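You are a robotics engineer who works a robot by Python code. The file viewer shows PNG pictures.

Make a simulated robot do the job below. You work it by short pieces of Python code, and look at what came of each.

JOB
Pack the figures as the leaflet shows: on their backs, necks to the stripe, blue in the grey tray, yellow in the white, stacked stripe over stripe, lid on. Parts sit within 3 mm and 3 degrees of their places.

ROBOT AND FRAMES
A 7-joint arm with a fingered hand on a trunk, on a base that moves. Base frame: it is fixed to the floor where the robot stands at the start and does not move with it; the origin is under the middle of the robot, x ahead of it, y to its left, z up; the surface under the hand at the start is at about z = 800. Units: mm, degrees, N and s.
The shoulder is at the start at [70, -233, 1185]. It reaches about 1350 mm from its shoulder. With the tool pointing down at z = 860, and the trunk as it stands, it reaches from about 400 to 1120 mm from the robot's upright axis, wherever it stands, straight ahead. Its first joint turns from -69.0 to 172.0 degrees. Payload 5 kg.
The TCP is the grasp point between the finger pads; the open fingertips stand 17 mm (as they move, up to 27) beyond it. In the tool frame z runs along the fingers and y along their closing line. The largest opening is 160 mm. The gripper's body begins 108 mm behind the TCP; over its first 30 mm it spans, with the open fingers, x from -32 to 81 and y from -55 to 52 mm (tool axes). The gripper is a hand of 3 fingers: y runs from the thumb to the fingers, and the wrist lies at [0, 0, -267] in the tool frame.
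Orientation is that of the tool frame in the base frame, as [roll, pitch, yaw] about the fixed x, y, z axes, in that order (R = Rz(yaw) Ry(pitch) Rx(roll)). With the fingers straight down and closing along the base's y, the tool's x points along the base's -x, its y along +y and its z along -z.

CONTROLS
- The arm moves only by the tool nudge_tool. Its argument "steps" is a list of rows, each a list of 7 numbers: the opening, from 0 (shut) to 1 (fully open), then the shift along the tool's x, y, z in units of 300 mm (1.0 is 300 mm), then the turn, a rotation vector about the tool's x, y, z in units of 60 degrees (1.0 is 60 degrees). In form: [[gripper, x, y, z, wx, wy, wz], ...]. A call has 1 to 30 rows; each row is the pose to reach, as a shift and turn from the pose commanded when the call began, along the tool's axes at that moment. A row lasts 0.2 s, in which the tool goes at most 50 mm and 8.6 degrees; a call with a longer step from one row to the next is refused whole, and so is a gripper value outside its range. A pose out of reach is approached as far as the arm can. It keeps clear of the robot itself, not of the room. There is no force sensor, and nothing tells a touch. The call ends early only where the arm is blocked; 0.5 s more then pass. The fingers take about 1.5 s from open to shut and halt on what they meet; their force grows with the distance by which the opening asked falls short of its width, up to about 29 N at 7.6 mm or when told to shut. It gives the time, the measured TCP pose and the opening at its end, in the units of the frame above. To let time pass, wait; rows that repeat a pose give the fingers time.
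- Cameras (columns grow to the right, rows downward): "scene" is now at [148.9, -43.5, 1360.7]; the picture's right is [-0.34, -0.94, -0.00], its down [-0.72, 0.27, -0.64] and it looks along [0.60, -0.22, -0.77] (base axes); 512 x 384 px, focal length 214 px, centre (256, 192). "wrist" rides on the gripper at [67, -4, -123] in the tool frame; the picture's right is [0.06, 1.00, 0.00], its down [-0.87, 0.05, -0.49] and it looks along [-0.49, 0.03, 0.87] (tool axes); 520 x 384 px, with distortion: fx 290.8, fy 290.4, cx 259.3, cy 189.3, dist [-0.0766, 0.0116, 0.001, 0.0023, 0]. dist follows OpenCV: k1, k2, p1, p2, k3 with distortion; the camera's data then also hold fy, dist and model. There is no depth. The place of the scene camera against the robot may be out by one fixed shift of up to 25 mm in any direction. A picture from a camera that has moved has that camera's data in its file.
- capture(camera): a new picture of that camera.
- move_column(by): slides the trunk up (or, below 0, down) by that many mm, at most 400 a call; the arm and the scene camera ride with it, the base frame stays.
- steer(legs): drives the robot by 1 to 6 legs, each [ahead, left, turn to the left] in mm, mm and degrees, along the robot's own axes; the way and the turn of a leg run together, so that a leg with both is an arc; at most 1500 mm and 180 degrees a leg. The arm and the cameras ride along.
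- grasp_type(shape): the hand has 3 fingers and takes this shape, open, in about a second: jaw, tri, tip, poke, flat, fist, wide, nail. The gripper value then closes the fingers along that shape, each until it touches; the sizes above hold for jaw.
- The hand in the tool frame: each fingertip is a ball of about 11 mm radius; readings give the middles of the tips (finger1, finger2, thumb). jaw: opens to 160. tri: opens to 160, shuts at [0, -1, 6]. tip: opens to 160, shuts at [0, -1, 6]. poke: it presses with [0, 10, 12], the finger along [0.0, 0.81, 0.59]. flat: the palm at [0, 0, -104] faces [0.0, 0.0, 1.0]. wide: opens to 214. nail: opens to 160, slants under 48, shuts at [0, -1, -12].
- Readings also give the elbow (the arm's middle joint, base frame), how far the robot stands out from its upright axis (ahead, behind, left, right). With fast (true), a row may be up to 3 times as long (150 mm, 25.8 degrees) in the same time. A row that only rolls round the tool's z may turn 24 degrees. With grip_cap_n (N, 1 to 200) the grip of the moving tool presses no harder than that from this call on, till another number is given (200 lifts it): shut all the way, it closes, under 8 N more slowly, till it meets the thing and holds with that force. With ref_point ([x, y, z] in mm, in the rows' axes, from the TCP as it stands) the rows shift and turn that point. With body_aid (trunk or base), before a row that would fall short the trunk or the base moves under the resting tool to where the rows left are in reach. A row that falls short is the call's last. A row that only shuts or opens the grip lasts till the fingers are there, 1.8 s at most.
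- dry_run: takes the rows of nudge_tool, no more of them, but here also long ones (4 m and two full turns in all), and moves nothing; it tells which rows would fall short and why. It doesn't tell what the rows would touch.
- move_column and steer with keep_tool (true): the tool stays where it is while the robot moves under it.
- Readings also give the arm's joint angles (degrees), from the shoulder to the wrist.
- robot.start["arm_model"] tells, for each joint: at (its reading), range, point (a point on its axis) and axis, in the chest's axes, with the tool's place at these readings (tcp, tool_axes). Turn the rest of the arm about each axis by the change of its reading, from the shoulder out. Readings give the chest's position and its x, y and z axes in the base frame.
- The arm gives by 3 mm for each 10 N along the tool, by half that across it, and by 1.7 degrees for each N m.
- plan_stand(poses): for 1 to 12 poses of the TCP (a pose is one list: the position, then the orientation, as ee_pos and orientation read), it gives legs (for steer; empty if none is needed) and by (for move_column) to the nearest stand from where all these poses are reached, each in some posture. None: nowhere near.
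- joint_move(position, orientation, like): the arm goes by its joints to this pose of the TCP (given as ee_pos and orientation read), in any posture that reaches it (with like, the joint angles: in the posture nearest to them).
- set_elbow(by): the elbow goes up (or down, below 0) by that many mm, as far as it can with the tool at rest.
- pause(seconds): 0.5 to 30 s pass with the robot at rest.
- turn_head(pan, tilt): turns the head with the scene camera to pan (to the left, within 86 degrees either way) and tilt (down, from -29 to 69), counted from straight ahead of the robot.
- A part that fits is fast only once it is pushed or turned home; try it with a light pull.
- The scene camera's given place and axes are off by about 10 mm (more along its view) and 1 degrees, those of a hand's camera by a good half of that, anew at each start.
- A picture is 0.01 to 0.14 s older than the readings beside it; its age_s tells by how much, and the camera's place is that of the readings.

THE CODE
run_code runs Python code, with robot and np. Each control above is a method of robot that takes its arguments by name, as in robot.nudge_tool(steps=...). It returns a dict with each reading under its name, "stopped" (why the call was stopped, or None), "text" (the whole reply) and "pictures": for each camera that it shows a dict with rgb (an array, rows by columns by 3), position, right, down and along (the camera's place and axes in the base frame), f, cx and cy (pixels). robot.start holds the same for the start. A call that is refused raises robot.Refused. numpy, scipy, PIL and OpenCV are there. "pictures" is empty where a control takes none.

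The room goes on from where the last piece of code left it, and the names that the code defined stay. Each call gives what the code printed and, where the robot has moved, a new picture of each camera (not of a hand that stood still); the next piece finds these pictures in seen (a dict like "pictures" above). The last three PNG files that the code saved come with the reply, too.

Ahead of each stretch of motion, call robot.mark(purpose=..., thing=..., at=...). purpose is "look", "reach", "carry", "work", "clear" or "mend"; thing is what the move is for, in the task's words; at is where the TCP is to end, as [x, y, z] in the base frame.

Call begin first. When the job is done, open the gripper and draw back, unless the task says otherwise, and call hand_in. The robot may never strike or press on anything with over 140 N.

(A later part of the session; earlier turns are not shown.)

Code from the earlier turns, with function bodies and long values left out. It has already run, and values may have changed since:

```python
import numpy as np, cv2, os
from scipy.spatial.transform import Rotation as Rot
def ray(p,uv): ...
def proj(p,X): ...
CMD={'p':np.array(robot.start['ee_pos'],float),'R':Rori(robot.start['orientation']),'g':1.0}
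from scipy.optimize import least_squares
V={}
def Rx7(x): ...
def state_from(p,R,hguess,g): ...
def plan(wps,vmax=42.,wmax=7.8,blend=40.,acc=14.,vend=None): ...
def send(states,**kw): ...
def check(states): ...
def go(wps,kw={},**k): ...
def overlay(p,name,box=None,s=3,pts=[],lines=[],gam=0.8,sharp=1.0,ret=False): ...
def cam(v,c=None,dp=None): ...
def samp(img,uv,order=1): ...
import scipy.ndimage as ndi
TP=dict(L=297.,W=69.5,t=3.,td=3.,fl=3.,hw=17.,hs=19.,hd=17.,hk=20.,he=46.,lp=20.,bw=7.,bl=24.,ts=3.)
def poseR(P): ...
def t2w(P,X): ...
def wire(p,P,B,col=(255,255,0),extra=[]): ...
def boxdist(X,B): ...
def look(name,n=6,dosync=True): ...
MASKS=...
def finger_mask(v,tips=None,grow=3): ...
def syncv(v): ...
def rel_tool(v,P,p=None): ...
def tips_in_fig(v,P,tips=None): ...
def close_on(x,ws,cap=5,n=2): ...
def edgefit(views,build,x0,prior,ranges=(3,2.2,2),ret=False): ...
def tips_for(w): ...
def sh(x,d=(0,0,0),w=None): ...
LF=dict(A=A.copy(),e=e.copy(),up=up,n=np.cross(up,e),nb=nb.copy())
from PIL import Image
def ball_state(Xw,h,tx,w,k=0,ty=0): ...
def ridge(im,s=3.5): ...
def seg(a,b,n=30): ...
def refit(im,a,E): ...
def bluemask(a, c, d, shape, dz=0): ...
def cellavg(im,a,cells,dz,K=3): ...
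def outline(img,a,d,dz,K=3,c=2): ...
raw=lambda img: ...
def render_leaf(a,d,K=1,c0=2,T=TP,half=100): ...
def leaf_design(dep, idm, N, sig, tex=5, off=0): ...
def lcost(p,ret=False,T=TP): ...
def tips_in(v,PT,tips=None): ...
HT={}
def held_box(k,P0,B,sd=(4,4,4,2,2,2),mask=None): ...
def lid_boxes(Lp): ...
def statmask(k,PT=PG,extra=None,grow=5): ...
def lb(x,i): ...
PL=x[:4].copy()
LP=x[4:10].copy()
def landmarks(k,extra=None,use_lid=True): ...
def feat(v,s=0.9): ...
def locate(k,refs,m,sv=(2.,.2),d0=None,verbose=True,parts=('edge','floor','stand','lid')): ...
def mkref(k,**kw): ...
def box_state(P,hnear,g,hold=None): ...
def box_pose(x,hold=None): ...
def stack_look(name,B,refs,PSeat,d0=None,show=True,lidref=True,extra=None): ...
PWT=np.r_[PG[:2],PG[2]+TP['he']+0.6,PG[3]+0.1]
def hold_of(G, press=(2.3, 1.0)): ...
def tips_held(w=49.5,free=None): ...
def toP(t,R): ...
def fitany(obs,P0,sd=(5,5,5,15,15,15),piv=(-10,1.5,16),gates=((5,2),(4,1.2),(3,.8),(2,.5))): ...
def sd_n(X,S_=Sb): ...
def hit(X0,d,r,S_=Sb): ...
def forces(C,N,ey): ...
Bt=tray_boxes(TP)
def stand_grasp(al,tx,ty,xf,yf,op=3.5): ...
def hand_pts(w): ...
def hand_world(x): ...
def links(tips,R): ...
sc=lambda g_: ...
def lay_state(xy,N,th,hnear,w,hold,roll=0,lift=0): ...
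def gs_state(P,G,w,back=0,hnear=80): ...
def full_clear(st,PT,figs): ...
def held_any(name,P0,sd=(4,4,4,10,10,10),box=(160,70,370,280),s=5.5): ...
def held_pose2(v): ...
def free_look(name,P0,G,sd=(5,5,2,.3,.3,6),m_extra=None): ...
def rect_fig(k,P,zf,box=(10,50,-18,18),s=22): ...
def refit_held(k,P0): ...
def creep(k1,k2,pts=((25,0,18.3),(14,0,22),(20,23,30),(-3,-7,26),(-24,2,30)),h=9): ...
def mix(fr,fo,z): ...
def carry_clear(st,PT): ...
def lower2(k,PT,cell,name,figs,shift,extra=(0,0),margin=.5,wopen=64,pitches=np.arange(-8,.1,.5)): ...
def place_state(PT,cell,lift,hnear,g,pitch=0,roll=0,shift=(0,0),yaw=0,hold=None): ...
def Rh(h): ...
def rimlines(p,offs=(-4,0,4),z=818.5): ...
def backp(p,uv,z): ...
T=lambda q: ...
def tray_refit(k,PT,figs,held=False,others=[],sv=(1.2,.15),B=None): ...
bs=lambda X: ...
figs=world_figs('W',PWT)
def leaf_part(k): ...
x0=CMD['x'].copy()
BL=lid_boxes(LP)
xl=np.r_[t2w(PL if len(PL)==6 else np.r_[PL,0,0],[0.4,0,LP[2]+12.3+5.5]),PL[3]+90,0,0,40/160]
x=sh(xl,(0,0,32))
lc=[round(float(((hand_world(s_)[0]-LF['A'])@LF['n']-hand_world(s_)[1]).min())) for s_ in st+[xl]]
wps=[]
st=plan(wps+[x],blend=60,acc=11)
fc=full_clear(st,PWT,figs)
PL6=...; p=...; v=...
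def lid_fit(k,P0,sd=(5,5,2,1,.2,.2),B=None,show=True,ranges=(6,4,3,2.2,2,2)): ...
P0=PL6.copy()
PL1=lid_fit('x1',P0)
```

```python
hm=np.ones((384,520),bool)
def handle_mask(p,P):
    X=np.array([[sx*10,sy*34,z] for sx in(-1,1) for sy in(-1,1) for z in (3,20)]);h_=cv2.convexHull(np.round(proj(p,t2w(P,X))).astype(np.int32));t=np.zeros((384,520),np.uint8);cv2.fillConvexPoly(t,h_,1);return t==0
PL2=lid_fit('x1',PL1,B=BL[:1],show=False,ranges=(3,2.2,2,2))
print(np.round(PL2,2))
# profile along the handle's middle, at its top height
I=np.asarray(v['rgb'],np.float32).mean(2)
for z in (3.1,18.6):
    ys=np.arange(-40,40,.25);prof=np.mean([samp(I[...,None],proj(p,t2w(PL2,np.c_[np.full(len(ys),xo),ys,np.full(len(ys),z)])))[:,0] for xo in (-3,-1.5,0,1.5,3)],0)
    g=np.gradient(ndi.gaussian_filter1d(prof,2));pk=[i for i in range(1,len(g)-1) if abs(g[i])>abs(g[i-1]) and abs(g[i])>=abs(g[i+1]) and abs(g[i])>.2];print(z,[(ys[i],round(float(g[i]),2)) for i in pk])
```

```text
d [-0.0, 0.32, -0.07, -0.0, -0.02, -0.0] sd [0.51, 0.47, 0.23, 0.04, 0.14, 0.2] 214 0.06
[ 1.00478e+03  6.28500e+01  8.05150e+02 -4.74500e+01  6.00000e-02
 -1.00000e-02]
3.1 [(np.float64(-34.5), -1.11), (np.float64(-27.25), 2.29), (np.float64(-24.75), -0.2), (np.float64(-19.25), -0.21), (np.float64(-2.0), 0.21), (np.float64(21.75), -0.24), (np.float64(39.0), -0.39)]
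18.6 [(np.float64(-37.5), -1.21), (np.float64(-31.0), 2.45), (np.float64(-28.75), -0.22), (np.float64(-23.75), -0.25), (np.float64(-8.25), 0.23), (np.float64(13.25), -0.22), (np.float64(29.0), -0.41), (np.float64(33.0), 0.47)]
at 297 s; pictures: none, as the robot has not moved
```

```python
syncv(V['x1']);PLc=PL2.copy();PLc[4:]=0
def lid_grasp(P,w):
    x=np.r_[0,0,0,P[3]+90,-1.7,0,w/160];R=Rx7(x);tp=tips_for(14);mid=((tp[0]+tp[1])/2+tp[2])/2
    x[:3]=t2w(P,[0,-.2,LP[2]+12.4])-R@mid;return x
xg=lid_grasp(PLc,34);print(np.round(xg,1),np.round((xg[:3]+tips_for(34)@Rx7(xg).T-PLc[:3])@poseR(PLc),1).tolist())
r=go([sh(xg,(0,0,14)),xg],acc=5,blend=10)
v=look('x2',8,dosync=False);MASKS['x2']=finger_mask(v);v['dp']=np.r_[CMD['x'][:3]-v['tp'],0,0,0]
PL3=lid_fit('x2',PL2,B=BL[:1],ranges=(4,3,2.2,2,2));p=cam(v)
print('tips in lid',np.round(tips_in_fig(v,PL3),1).tolist())
overlay(v,'a.png',(130,0,420,370),3.4,lines=wire(p,PL3,BL),gam=0.55)
```

```text
[ 1.0045e+03  6.2900e+01  8.2610e+02  4.2500e+01 -1.7000e+00  0.0000e+00
  2.0000e-01] [[-28.0, -15.2, 15.7], [-28.0, 14.8, 15.7], [28.0, -0.2, 15.3]]
t 298.4 cmd [ 1.00447e+03  6.28800e+01  8.26140e+02  4.25500e+01 -1.70000e+00
  0.00000e+00  2.10000e-01] err [-0.27 -0.98  1.36 -0.14  0.4  -0.1 ] w 36.0 q [-44.2, 135.4, 12.5, 100.1, -44.3, 24.7, 1.1]
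x2 settled [1003.67, 63.48, 826.28, 42.57, -1.36, -0.11] err [-0.8, 0.6, 0.14, 0.02, 0.34, -0.11] tips [[15.5, 27.4, 5.8], [-14.1, 26.7, 5.9], [-1.0, -29.8, 4.0]]
d [0.18, -0.4, -1.42, 0.04, -0.03, -0.01] sd [0.49, 0.44, 0.17, 0.04, 0.12, 0.19] 198 0.09
tips in lid [[-28.0, -15.3, 17.3], [-27.2, 14.3, 17.2], [29.3, 1.2, 17.7]]
at 298 s; pictures: scene, wrist, a.png
```

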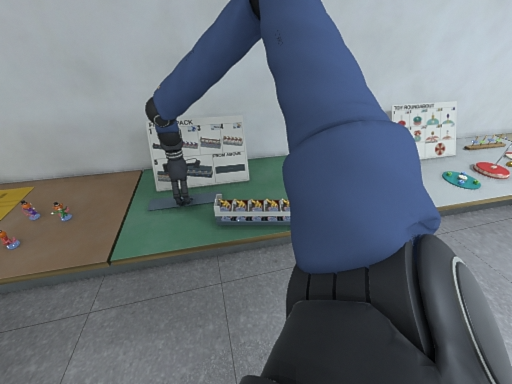

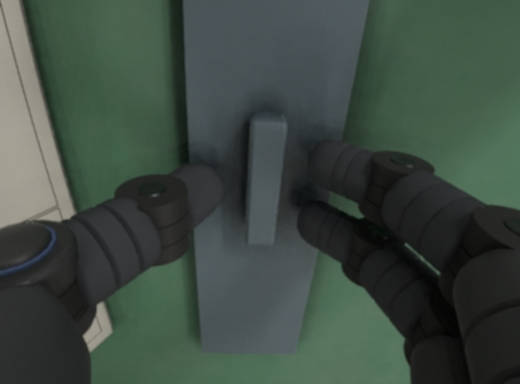

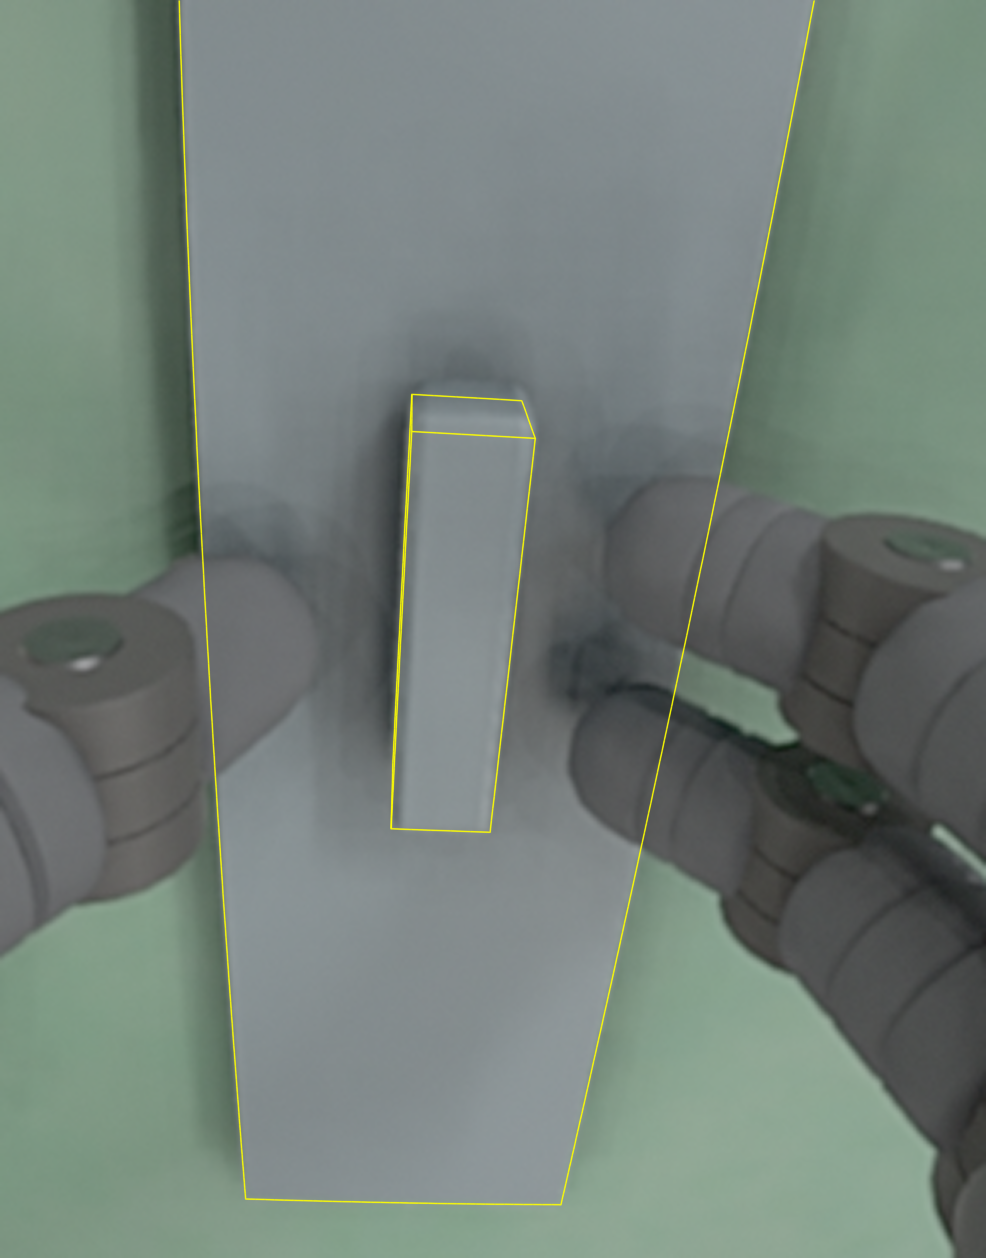

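```python
x=CMD['x'].copy();x[:3]+=poseR(PL3)@[0.1,-0.3,-1.4]
close_on(x,[28,22.5,18,14.5,11,7,3,3],cap=15)
v=look('x3',8,dosync=False);MASKS['x3']=finger_mask(v);v['dp']=np.r_[CMD['x'][:3]-v['tp'],0,0,0]
PL4=lid_fit('x3',PL3,sd=(5,5,2,1,.4,.4),B=BL[:1],ranges=(4,3,2.2,2,2));p=cam(v)
print('tips in lid',np.round(tips_in_fig(v,PL4),1).tolist())
overlay(v,'a.png',(130,0,420,370),3.4,lines=wire(p,PL4,BL),gam=0.55)
```

```text
t 300.7 cmd [ 1.00432e+03  6.26100e+01  8.24740e+02  4.25500e+01 -1.70000e+00
  0.00000e+00  2.00000e-02] err [-0.62 -1.81  0.86 -0.14  0.5  -0.2 ] w 17.4 q [-44.3, 135.3, 12.4, 100.2, -44.2, 24.5, 1.0]
[[15.1, 16.8, 5.1], [-15.1, 16.7, 5.1], [0.0, -15.5, 3.4]]
x3 settled [1003.37, 63.6, 824.83, 42.56, -1.4, -0.15] err [-0.95, 0.99, 0.09, 0.01, 0.3, -0.15] tips [[15.1, 16.8, 5.1], [-15.1, 16.7, 5.1], [0.0, -15.5, 3.4]]
d [-1.01, 0.45, 0.6, 0.02, -0.03, -0.01] sd [0.55, 0.5, 0.17, 0.04, 0.13, 0.34] 185 0.07
tips in lid [[-16.2, -15.6, 15.7], [-16.1, 14.6, 15.8], [16.1, -0.6, 16.6]]
at 301 s; pictures: scene, wrist, a.png
```

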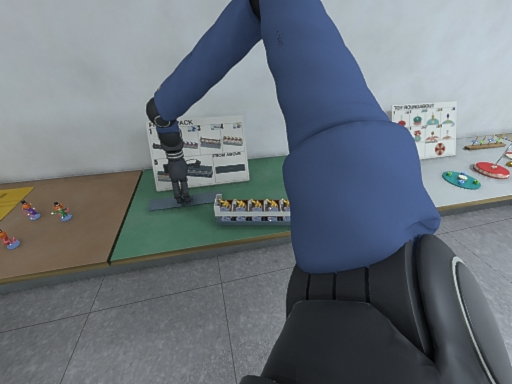

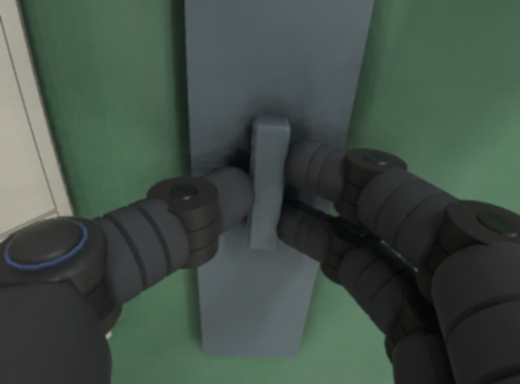

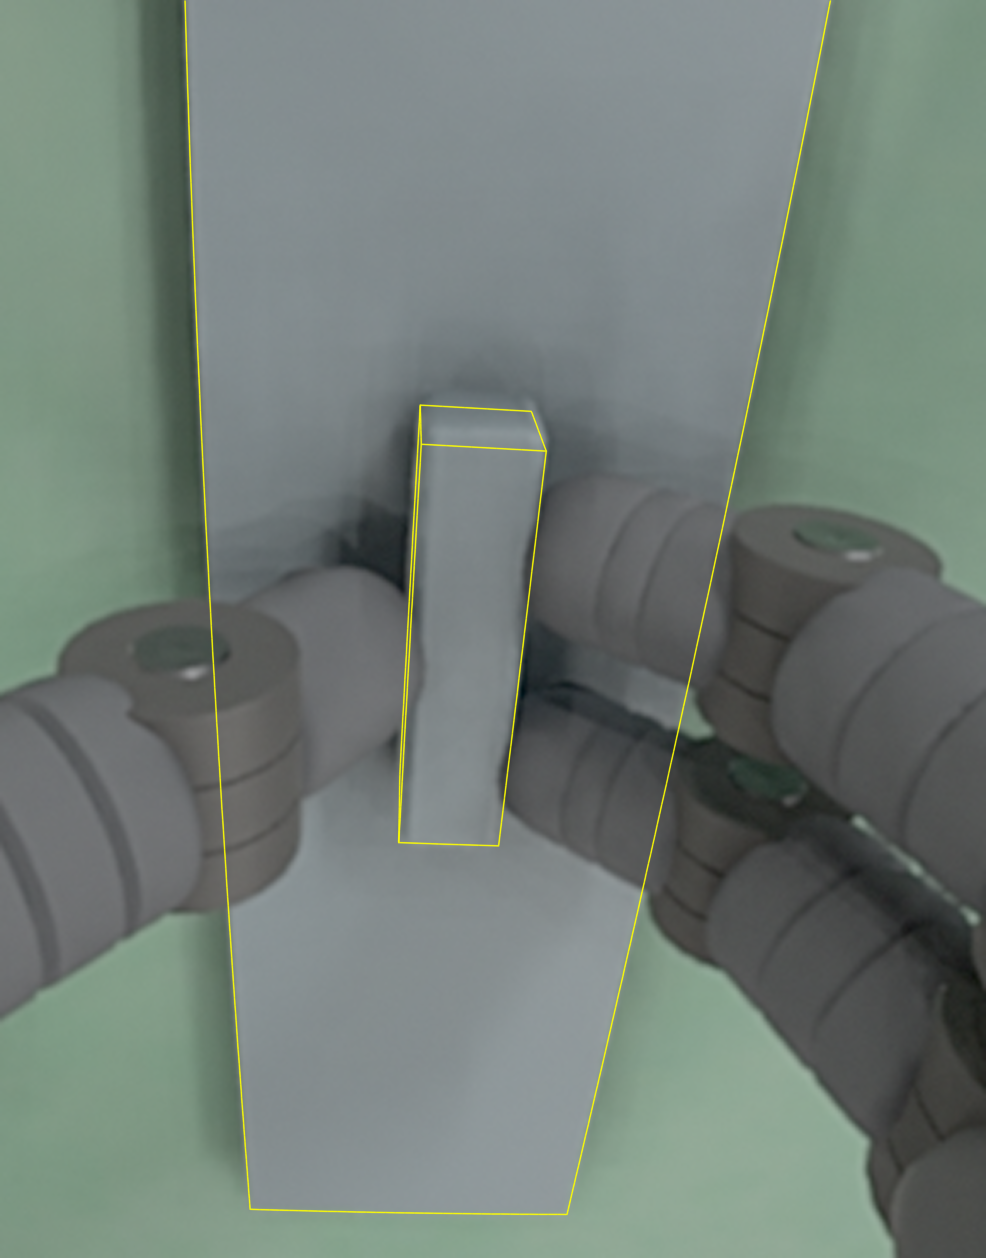

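```python
t_,R_=rel_tool(V['x3'],PL4);HT.update(t=t_,R=R_);HT0=dict(HT);print(np.round(t_,2))
PSeatL=np.r_[PWT[:2],PWT[2]+TP['he'],PWT[3],0,0];xs=box_state(PSeatL,30,CMD['x'][6])
robot.mark(purpose='carry',thing='lid',at=[float(q) for q in xs[:3]])
r=go([sh(CMD['x'],(0,0,20))],acc=4)
v=look('x4',8,dosync=False);MASKS['x4']=finger_mask(v);v['dp']=np.r_[CMD['x'][:3]-v['tp'],0,0,0]
x=state_from(v['tp']+v['dp'][:3],v['tR'],CMD['x'][3],0)
PL5=lid_fit('x4',box_pose(x),sd=(3,3,2,1,1,1),B=BL[:1],ranges=(4,3,2.2,2,2));p=cam(v)
print('tips in lid',np.round(tips_in_fig(v,PL5),1).tolist())
A_=np.asarray(V['x3']['rgb'],np.float32);B_=np.asarray(v['rgb'],np.float32)
overlay(v,'a.png',(130,0,420,370),3.4,lines=wire(p,box_pose(x),BL),gam=0.55)
```

```text
[-0.49  0.19 20.43]
t 302.0 cmd [ 1.00432e+03  6.26100e+01  8.44740e+02  4.25500e+01 -1.70000e+00
  0.00000e+00  2.00000e-02] err [-2.12  0.19  0.76 -0.14  0.4  -0.2 ] w 17.3 q [-42.4, 135.5, 12.2, 100.5, -45.2, 25.7, 0.9]
x4 settled [1003.74, 63.37, 844.75, 42.56, -1.44, -0.16] err [-0.57, 0.76, 0.01, 0.01, 0.26, -0.16] tips [[15.1, 16.8, 5.1], [-14.1, 15.9, 5.3], [0.0, -15.5, 3.4]]
d [0.14, 0.25, -0.22, -0.36, 0.03, 0.0] sd [0.71, 0.62, 0.21, 0.05, 0.17, 0.52] 184 0.12
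tips in lid [[-16.3, -16.0, 15.9], [-15.5, 13.2, 15.8], [16.0, -0.7, 16.9]]
at 302 s; pictures: scene, wrist, a.png
```

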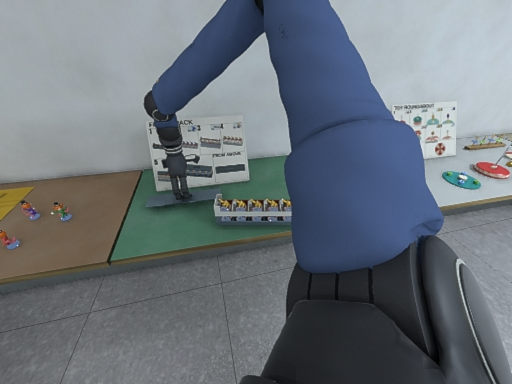

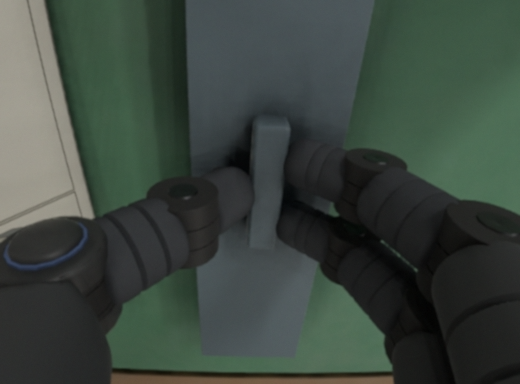

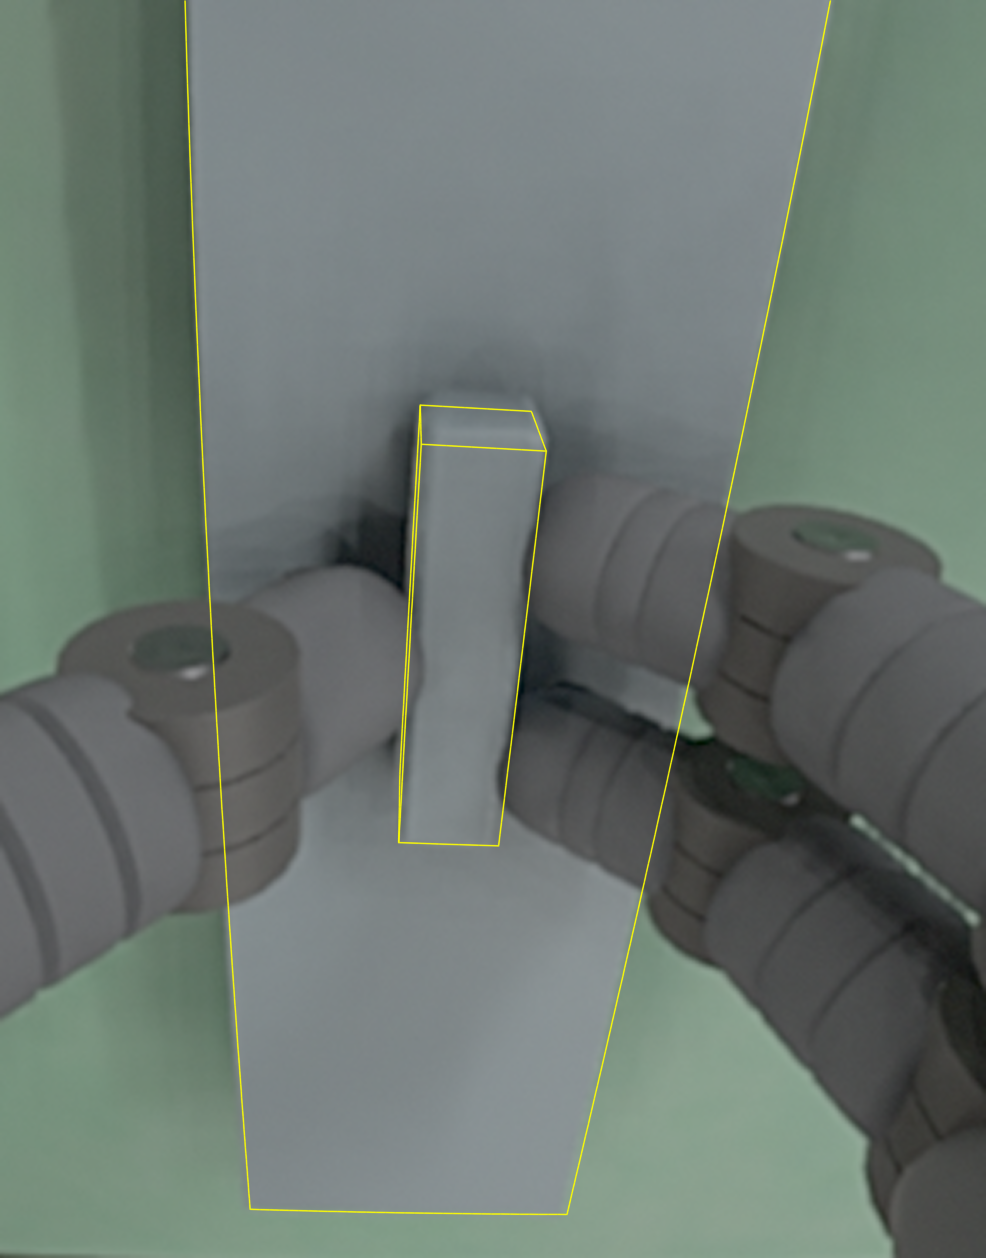

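```python
t_,R_=rel_tool(V['x4'],PL5);HT.update(t=t_,R=R_)
xs=box_state(PSeatL,30,CMD['x'][6]);x=sh(xs,(0,0,25));x0=CMD['x'].copy();wps=[]
for fr,z in [(0.08,950),(0.5,962),(0.95,958)]:
    a=x0+(x-x0)*fr;a[2]=z;wps.append(a)
st=plan(wps+[x],blend=60,acc=8,vmax=34)
XL=np.array([[sx*34,y_,z_] for sx in (-1,0,1) for y_ in np.linspace(-146,146,40) for z_ in (-6.5,3)])
cl=[round(float(boxdist((t2w(box_pose(s_),XL)-PWT[:3])@poseR(PWT),Bt+[('fig',[-34,-146,-50],[34,146,36])]).min())) for s_ in st]
lc=[round(float(((t2w(box_pose(s_),XL)-LF['A'])@LF['n']).min())) for s_ in st];print(np.round(x,2),len(st),check(st),cl,lc)
def lid_look(name,refs=('x0','v5'),show=True):
    v=look(name,8,dosync=False);MASKS[name]=finger_mask(v);v['dp']=np.zeros(6)
    x=state_from(v['tp'],v['tR'],CMD['x'][3],0);Pb=held_box(name,box_pose(x),BL[:1],sd=(3,3,2,1,.25,.25))
    m=statmask(name,extra=[(Pb,4),(PWT,46)]);v['dp']=locate(name,list(refs),m,parts=('edge','floor','stand','leaf'))
    dp=v['dp'];x=state_from(v['tp']+dp[:3],Rot.from_rotvec(dp[3:],degrees=True).as_matrix()@v['tR'],CMD['x'][3],0);Pb=box_pose(x);PSeat=PSeatL
    print('against seat',np.round((Pb[:3]-PSeat[:3])@poseR(PSeat),2).tolist(),'yaw, pitch, roll',np.round(Pb[3:]-PSeat[3:],2).tolist(),'ends',np.round((t2w(Pb,[[0,-146,0],[0,146,0]])-t2w(PSeat,[[0,-146,0],[0,146,0]]))@poseR(PSeat),1).tolist())
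    p=cam(v)
    if show: overlay(v,'a.png',None,2.5,lines=wire(p,Pb,BL)+wire(p,PWT,Bt,col=(255,0,0)),gam=0.6)
    return Pb
if check(st)[0] and min(cl)>15 and min(lc)>30:
    r=send(st);Pb=lid_look('x5')
```

```text
[ 6.9658e+02  2.3400e+00  9.4295e+02  3.0960e+01 -1.4200e+00 -1.2000e-01
  2.0000e-02] 16 (True, 'every row is in reach') [65, 63, 60, 56, 47, 41, 35, 34, 36, 36, 36, 35, 33, 29, 22, 19] [69, 77, 88, 104, 124, 142, 156, 169, 182, 194, 206, 217, 226, 232, 233, 232]
t 305.6 cmd [ 6.9658e+02  2.3400e+00  9.4295e+02  3.0960e+01 -1.4200e+00 -1.2000e-01
  2.0000e-02] err [-1.38 -0.64 -1.25 -0.06  0.22 -0.38] w 16.3 q [11.8, 125.5, -26.0, 129.9, -58.2, 20.1, 2.6]
x5 settled [694.85, 3.27, 940.1, 30.98, -1.1, -0.49] err [-1.73, 0.93, -2.85, 0.02, 0.32, -0.37] tips [[15.8, 16.3, 4.4], [-14.1, 15.9, 5.3], [0.0, -15.5, 3.4]]
held [3.35, 1.6, -1.05, 0.04, 0.39, -0.04] sd [0.7, 0.43, 0.19, 0.05, 0.14, 0.23] 190 0.13 t [-4.44, -0.33, 21.72] rot [1.47, -0.28, 0.27]
x5 dp [0.48, 0.1, 0.95, -0.01, 0.18, -0.23] sd [0.17, 0.13, 0.14, 0.01, 0.01, 0.01] {'edge': (270, 0.933), 'floor': (7079, 0.977), 'stand': (15045, 0.971), 'leaf': (508, 0.786)}
against seat [-1.1, 3.23, 22.04] yaw, pitch, roll [-0.18, 0.61, -0.28] ends [[-1.6, 3.2, 20.5], [-0.6, 3.2, 23.6]]
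at 306 s; pictures: scene, wrist, a.png
```

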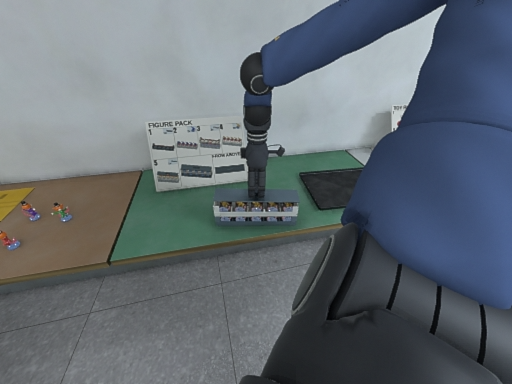

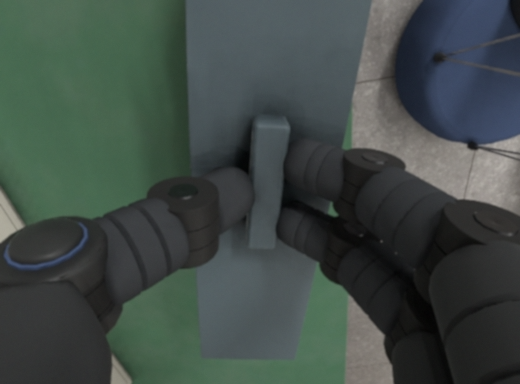

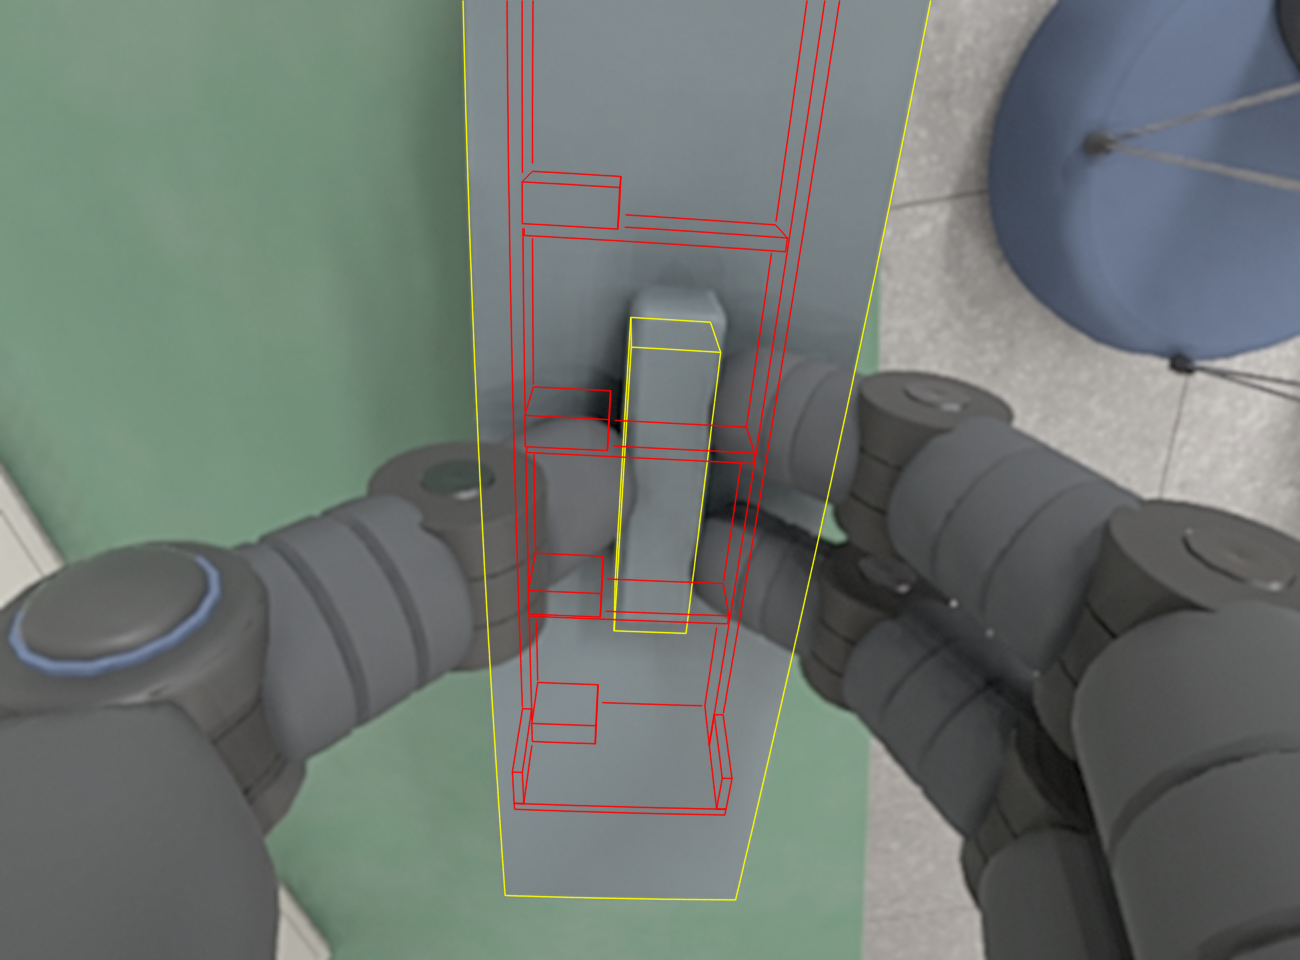

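```python
ims=[]
for k in ('x3','x4','x5'):
    I=np.asarray(V[k]['rgb'],np.float32)[105:262,225:315];I=(I-I.mean())/I.std()*55+128
    ims.append(cv2.resize(np.clip(I,0,255).astype(np.uint8),None,fx=6,fy=6,interpolation=cv2.INTER_CUBIC))
Image.fromarray(np.hstack(ims)).save('a.png')
def edgepos(I,c0,c1,r0,r1,axis=0,sig=.8):
    pr=I[r0:r1,c0:c1].mean(1-axis);g=np.gradient(ndi.gaussian_filter1d(pr,sig));i=np.argmax(np.abs(g[2:-2]))+2;a,b,c=np.abs(g[i-1:i+2]);return round(float((r0 if axis==0 else c0)+i+(a-c)/(2*(a-2*b+c))),2),round(float(g[i]),1)
for k in ('x3','x4','x5'):
    I=np.asarray(V[k]['rgb'],np.float32);Y=I.mean(2);Gn=I[...,1]-I[...,2]
    print(k,'handle near',edgepos(Y,260,280,110,122),edgepos(Y,260,280,119,131),'handle far',edgepos(Y,254,270,242,254),'plate end',edgepos(Gn,210,235,348,366),edgepos(Gn,265,290,348,366),edgepos(Y,210,235,348,366),edgepos(Y,265,290,348,366))
    print('   left',[edgepos(Gn,178,210,r_,r_+8,1)[0] for r_ in (5,80,160,300,342)],'right',[edgepos(Gn,c_-12,c_+12,r_,r_+4,1)[0] for r_,c_ in ((5,372),(80,357),(125,349),(290,311),(345,299))])
```

```text
x3 handle near (117.21, 2.4) (124.79, 4.6) handle far (248.63, -2.8) plate end (355.59, 5.6) (356.63, 5.9) (359.73, 1.0) (361.64, 0.6)
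   left [183.84, 186.45, 190.13, 198.92, 202.18] right [372.41, 357.16, 348.11, 311.48, 298.61]
x4 handle near (115.94, 2.6) (124.94, 3.8) handle far (248.42, -2.2) plate end (355.66, 5.7) (356.75, 5.4) (355.39, 1.3) (356.25, 0.3)
   left [184.75, 186.75, 190.12, 197.92, 200.87] right [372.79, 357.29, 347.51, 310.24, 297.08]
x5 handle near (119.01, 3.9) (127.93, -4.4) handle far (248.26, -4.5) plate end (358.47, 5.2) (359.24, 5.8) (358.38, 2.4) (359.01, 1.3)
   left [184.89, 186.71, 189.75, 197.1, 199.95] right [370.47, 355.61, 346.1, 310.09, 297.41]
at 306 s; pictures: a.png
```

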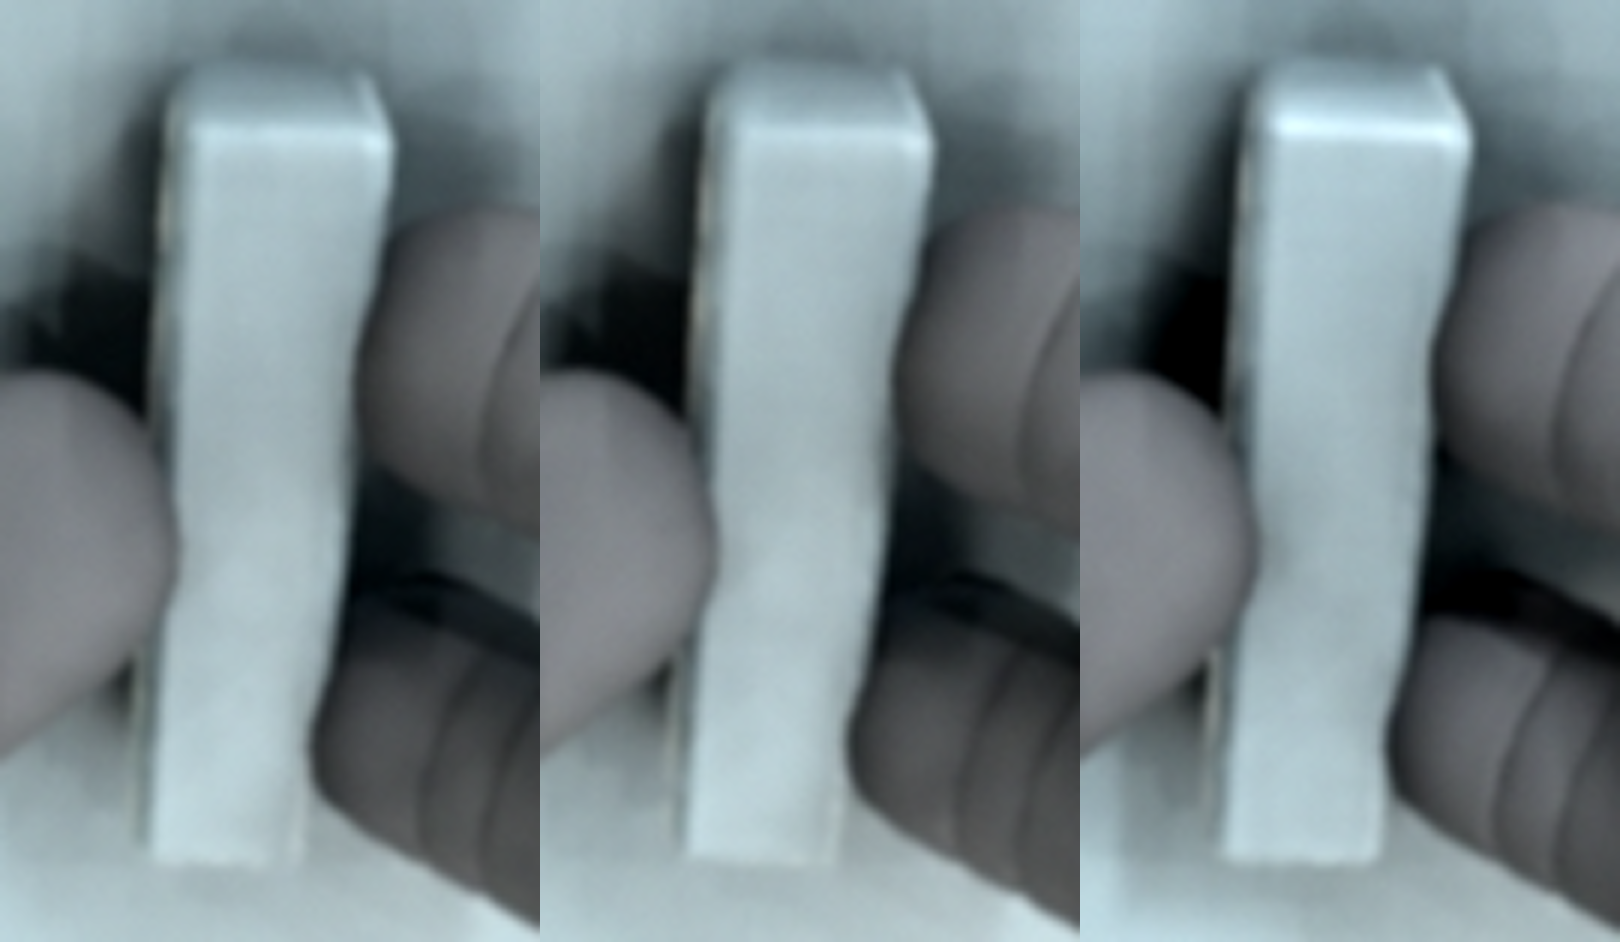

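```python
LP2=np.array([291.7,68.15,3.08,59.6,13.9,15.6]);BL2=lid_boxes(LP2)
PL4b=lid_fit('x3',PL4,sd=(5,5,2,1,.15,.2),B=BL2[:1],ranges=(2.2,2,2),show=False)
def lid_feats(k):
    I=np.asarray(V[k]['rgb'],np.float32);Y=I.mean(2);Gn=I[...,1]-I[...,2];f={}
    for r_ in (5,40,80,120,160,280,300,320,342): f['L%d'%r_]=np.array([edgepos(Gn,178,210,r_,r_+8,1)[0],r_+3.5])
    for r_,c_ in ((290,311),(310,306),(330,302),(345,299)): f['R%d'%r_]=np.array([edgepos(Gn,c_-12,c_+12,r_,r_+4,1)[0],r_+1.5])
    for r_,c_ in ((5,372),(40,365),(80,357)):
        a,b=edgepos(Gn,c_-12,c_+12,r_,r_+4,1),edgepos(Y,c_-12,c_+12,r_,r_+4,1)
        f['Q%d'%r_]=np.array([a[0] if abs(b[1])<12 else b[0],r_+1.5])
    for c_ in (210,240,265): f['E%d'%c_]=np.array([c_+12,edgepos(Gn,c_,c_+25,346,368)[0]])
    f['H']=np.array([261.5,edgepos(Y,254,270,242,254)[0]])
    pr=ndi.gaussian_filter1d(Y[118:134,262:278].mean(1),.7);c2=-np.gradient(np.gradient(pr));i=np.argmax(c2[2:-2])+2;a,b,c=c2[i-1:i+2];f['N']=np.array([269.5,118+i+(a-c)/(2*(a-2*b+c))])
    return f
F3=lid_feats('x3');p3=cam(V['x3']);R3=poseR(PL4b);o3=(p3['position']-PL4b[:3])@R3
FX={}
for n_,uv in F3.items():
    d=ray(p3,uv[None])[0]@R3;z=18.3 if n_[0] in 'HN' else 3.08;FX[n_]=o3+d*(z-o3[2])/d[2]
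print({n_:np.round(X,1).tolist() for n_,X in FX.items()})
t3,Rr3=rel_tool(V['x3'],PL4b)
def lid_track(k,verbose=True):
    v=V[k];f=lid_feats(k);p=cam(v,dp=np.zeros(6));piv=np.array([0,0,16.])
    def pose(a):
        Rl=Rr3@Rot.from_rotvec(a[3:],degrees=True).as_matrix();t=t3+Rr3@(a[:3]+piv)-Rl@piv;return t,Rl
    def res(a):
        t,Rl=pose(a);r=[]
        for n_,X in FX.items():
            D=np.array([0,1.,0]) if n_[0] in 'LRQ' else np.array([1.,0,0]);Xw=v['tp']+(t+np.array([X,X+D])@Rl.T)@v['tR'].T;q=proj(p,Xw);tn=(q[1]-q[0])/np.linalg.norm(q[1]-q[0])
            r.append(((f[n_]-q[0])@[-tn[1],tn[0]])/{'L':.15,'R':.2,'Q':.4,'E':.15,'H':.2,'N':.3}[n_[0]])
        return np.r_[r,a/[1,1,1,3,1.5,2]]
    s=least_squares(res,np.zeros(6),loss='soft_l1');sd=np.sqrt(np.diag(np.linalg.inv(s.jac.T@s.jac)))
    if verbose: print(k,'in grip',np.round(s.x,2).tolist(),'sd',np.round(sd,2).tolist(),'res',np.round(s.fun[:-6],1).tolist())
    t,Rl=pose(s.x);HT.update(t=t,R=Rl);return s.x
for k in ('x3','x4','x5'): lid_track(k)
def lid_report(k):
    v=V[k];dp=v['dp'];x=state_from(v['tp']+dp[:3],Rot.from_rotvec(dp[3:],degrees=True).as_matrix()@v['tR'],CMD['x'][3],0);Pb=box_pose(x);PSeat=PSeatL
    print('against seat',np.round((Pb[:3]-PSeat[:3])@poseR(PSeat),2).tolist(),'yaw, tilt along, tilt across',np.round(Pb[3:]-PSeat[3:],2).tolist(),'ends',np.round((t2w(Pb,[[0,-146,0],[0,146,0]])-t2w(PSeat,[[0,-146,0],[0,146,0]]))@poseR(PSeat),1).tolist());return Pb
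Pb=lid_report('x5');p=cam(V['x5'])
overlay(V['x5'],'a.png',(130,0,420,370),3.4,lines=wire(p,Pb,BL2),gam=0.55)
```

```text
d [0.02, -0.32, 0.26, 0.0, -0.0, -0.0] sd [0.47, 0.43, 0.17, 0.04, 0.1, 0.19] 185 0.07
{'L5': [34.2, -67.6, 3.1], 'L40': [34.3, -55.8, 3.1], 'L80': [34.2, -41.1, 3.1], 'L120': [34.3, -24.7, 3.1], 'L160': [34.3, -6.1, 3.1], 'L280': [34.2, 71.0, 3.1], 'L300': [34.3, 88.7, 3.1], 'L320': [34.3, 108.7, 3.1], 'L342': [34.2, 133.6, 3.1], 'R290': [-34.0, 75.3, 3.1], 'R310': [-34.1, 94.0, 3.1], 'R330': [-34.0, 115.1, 3.1], 'R345': [-34.0, 132.8, 3.1], 'Q5': [-34.1, -73.0, 3.1], 'Q40': [-34.1, -61.0, 3.1], 'Q80': [-34.0, -46.1, 3.1], 'E210': [20.4, 145.7, 3.1], 'E240': [-1.5, 146.2, 3.1], 'E265': [-19.8, 145.9, 3.1], 'H': [-0.1, 29.3, 18.3], 'N': [1.0, -29.6, 18.3]}
x3 in grip [0.0, 0.0, 0.0, 0.0, 0.0, 0.0] sd [0.09, 0.1, 0.12, 0.04, 0.22, 0.02] res [0.0, 0.0, 0.0, 0.0, 0.0, 0.0, 0.0, 0.0, 0.0, -0.0, -0.0, -0.0, -0.0, -0.0, -0.0, -0.0, -0.0, -0.0, -0.0, -0.0, 0.0]
x4 in grip [0.08, 0.15, -0.33, 0.09, -0.21, -0.35] sd [0.11, 0.11, 0.13, 0.05, 0.28, 0.02] res [0.5, -0.0, 1.1, -2.6, -0.6, 1.1, -0.4, -1.0, -0.3, 0.4, 0.3, 0.5, 0.5, -0.2, -0.1, -0.5, -0.4, 0.4, -0.8, 0.2, 0.2]
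x5 in grip [0.2, 0.1, -0.82, 1.02, -0.65, -0.37] sd [0.15, 0.12, 0.15, 0.06, 0.39, 0.02] res [0.5, 0.2, 0.7, -1.6, -0.4, -1.0, -0.0, -0.4, -0.0, 0.6, 1.0, 0.4, 0.6, -0.4, 0.1, -0.9, -0.7, 0.8, -1.7, 0.2, 0.3]
against seat [-1.18, -0.66, 22.75] yaw, tilt along, tilt across [-0.22, 1.2, -0.89] ends [[-1.7, -0.6, 19.7], [-0.6, -0.7, 25.8]]
at 306 s; pictures: a.png
```

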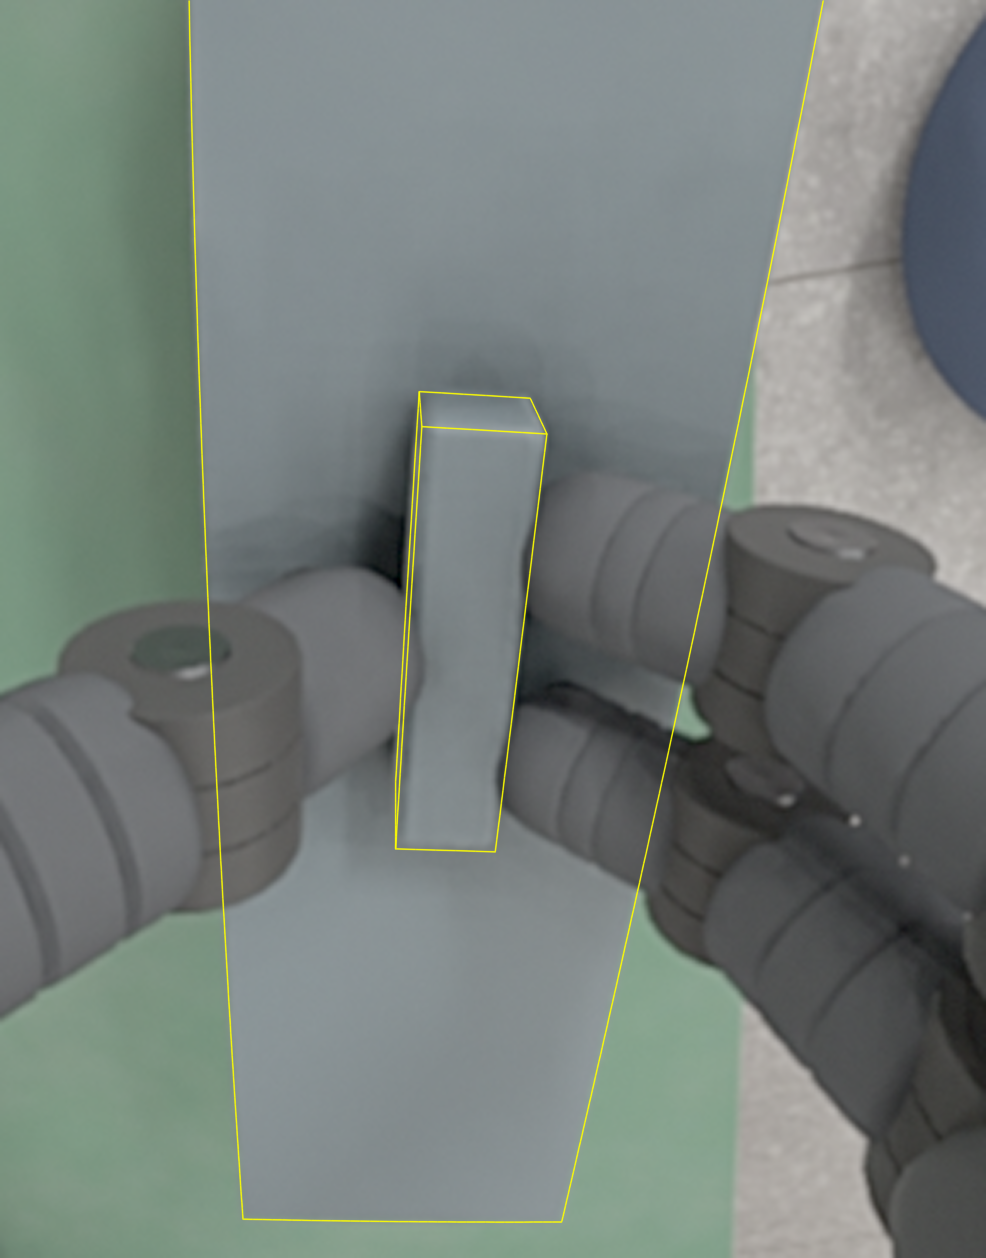

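```python
def lid_look(name,refs=('x0','v5'),show=True):
    v=look(name,8,dosync=False);MASKS[name]=finger_mask(v);v['dp']=np.zeros(6)
    a=lid_track(name);Pb=box_pose(state_from(v['tp'],v['tR'],CMD['x'][3],0))
    m=statmask(name,extra=[(Pb,4),(PWT,46)]);v['dp']=locate(name,list(refs),m,parts=('edge','floor','stand','leaf'))
    Pb=lid_report(name);p=cam(v)
    if show: overlay(v,'a.png',None,2.5,lines=wire(p,Pb,BL2),gam=0.6)
    return Pb
syncv(V['x5']);Pt=PSeatL.copy();Pt[2]+=9.5;Pt[4]=-.15
x=box_state(Pt,30,CMD['x'][6]);print(np.round(x-CMD['x'],2))
r=go([sh(x,(0,0,5)),x],acc=4,blend=4,vend=3)
Pb=lid_look('x6')
```

```text
[  1.76  -0.71 -13.25   0.2   -0.89   1.34   0.  ]
t 306.9 cmd [ 6.9709e+02  2.6700e+00  9.2780e+02  3.0950e+01 -2.0800e+00  1.0100e+00
  2.0000e-02] err [-0.89 -0.47  0.5  -0.07 -0.02 -0.11] w 16.3 q [9.2, 124.5, -24.8, 129.1, -58.8, 19.9, 2.6]
x6 settled [696.66, 2.69, 927.61, 30.97, -2.11, 0.9] err [-0.43, 0.03, -0.18, 0.02, -0.03, -0.11] tips [[15.8, 16.3, 4.4], [-14.1, 15.9, 5.3], [0.0, -15.5, 3.4]]
x6 in grip [0.18, 0.15, -0.88, 1.05, -0.76, -0.35] sd [0.17, 0.13, 0.15, 0.07, 0.44, 0.02] res [0.3, 0.5, 0.7, -1.4, -0.6, -0.4, -0.5, 0.1, -0.5, 0.7, 0.5, 0.5, 1.1, -0.4, 0.1, -0.4, -0.7, 1.0, -2.4, -0.1, 0.7]
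x6 dp [-1.2, 0.88, 0.11, -0.04, 0.12, -0.26] sd [0.23, 0.17, 0.27, 0.01, 0.01, 0.01] {'edge': (294, 0.92), 'floor': (6562, 0.95), 'stand': (15045, 0.967), 'leaf': (81, -0.011)}
against seat [-1.63, -0.89, 9.37] yaw, tilt along, tilt across [-0.23, -0.13, -0.04] ends [[-2.2, -0.9, 9.7], [-1.0, -0.9, 9.0]]
at 307 s; pictures: scene, wrist, a.png
```

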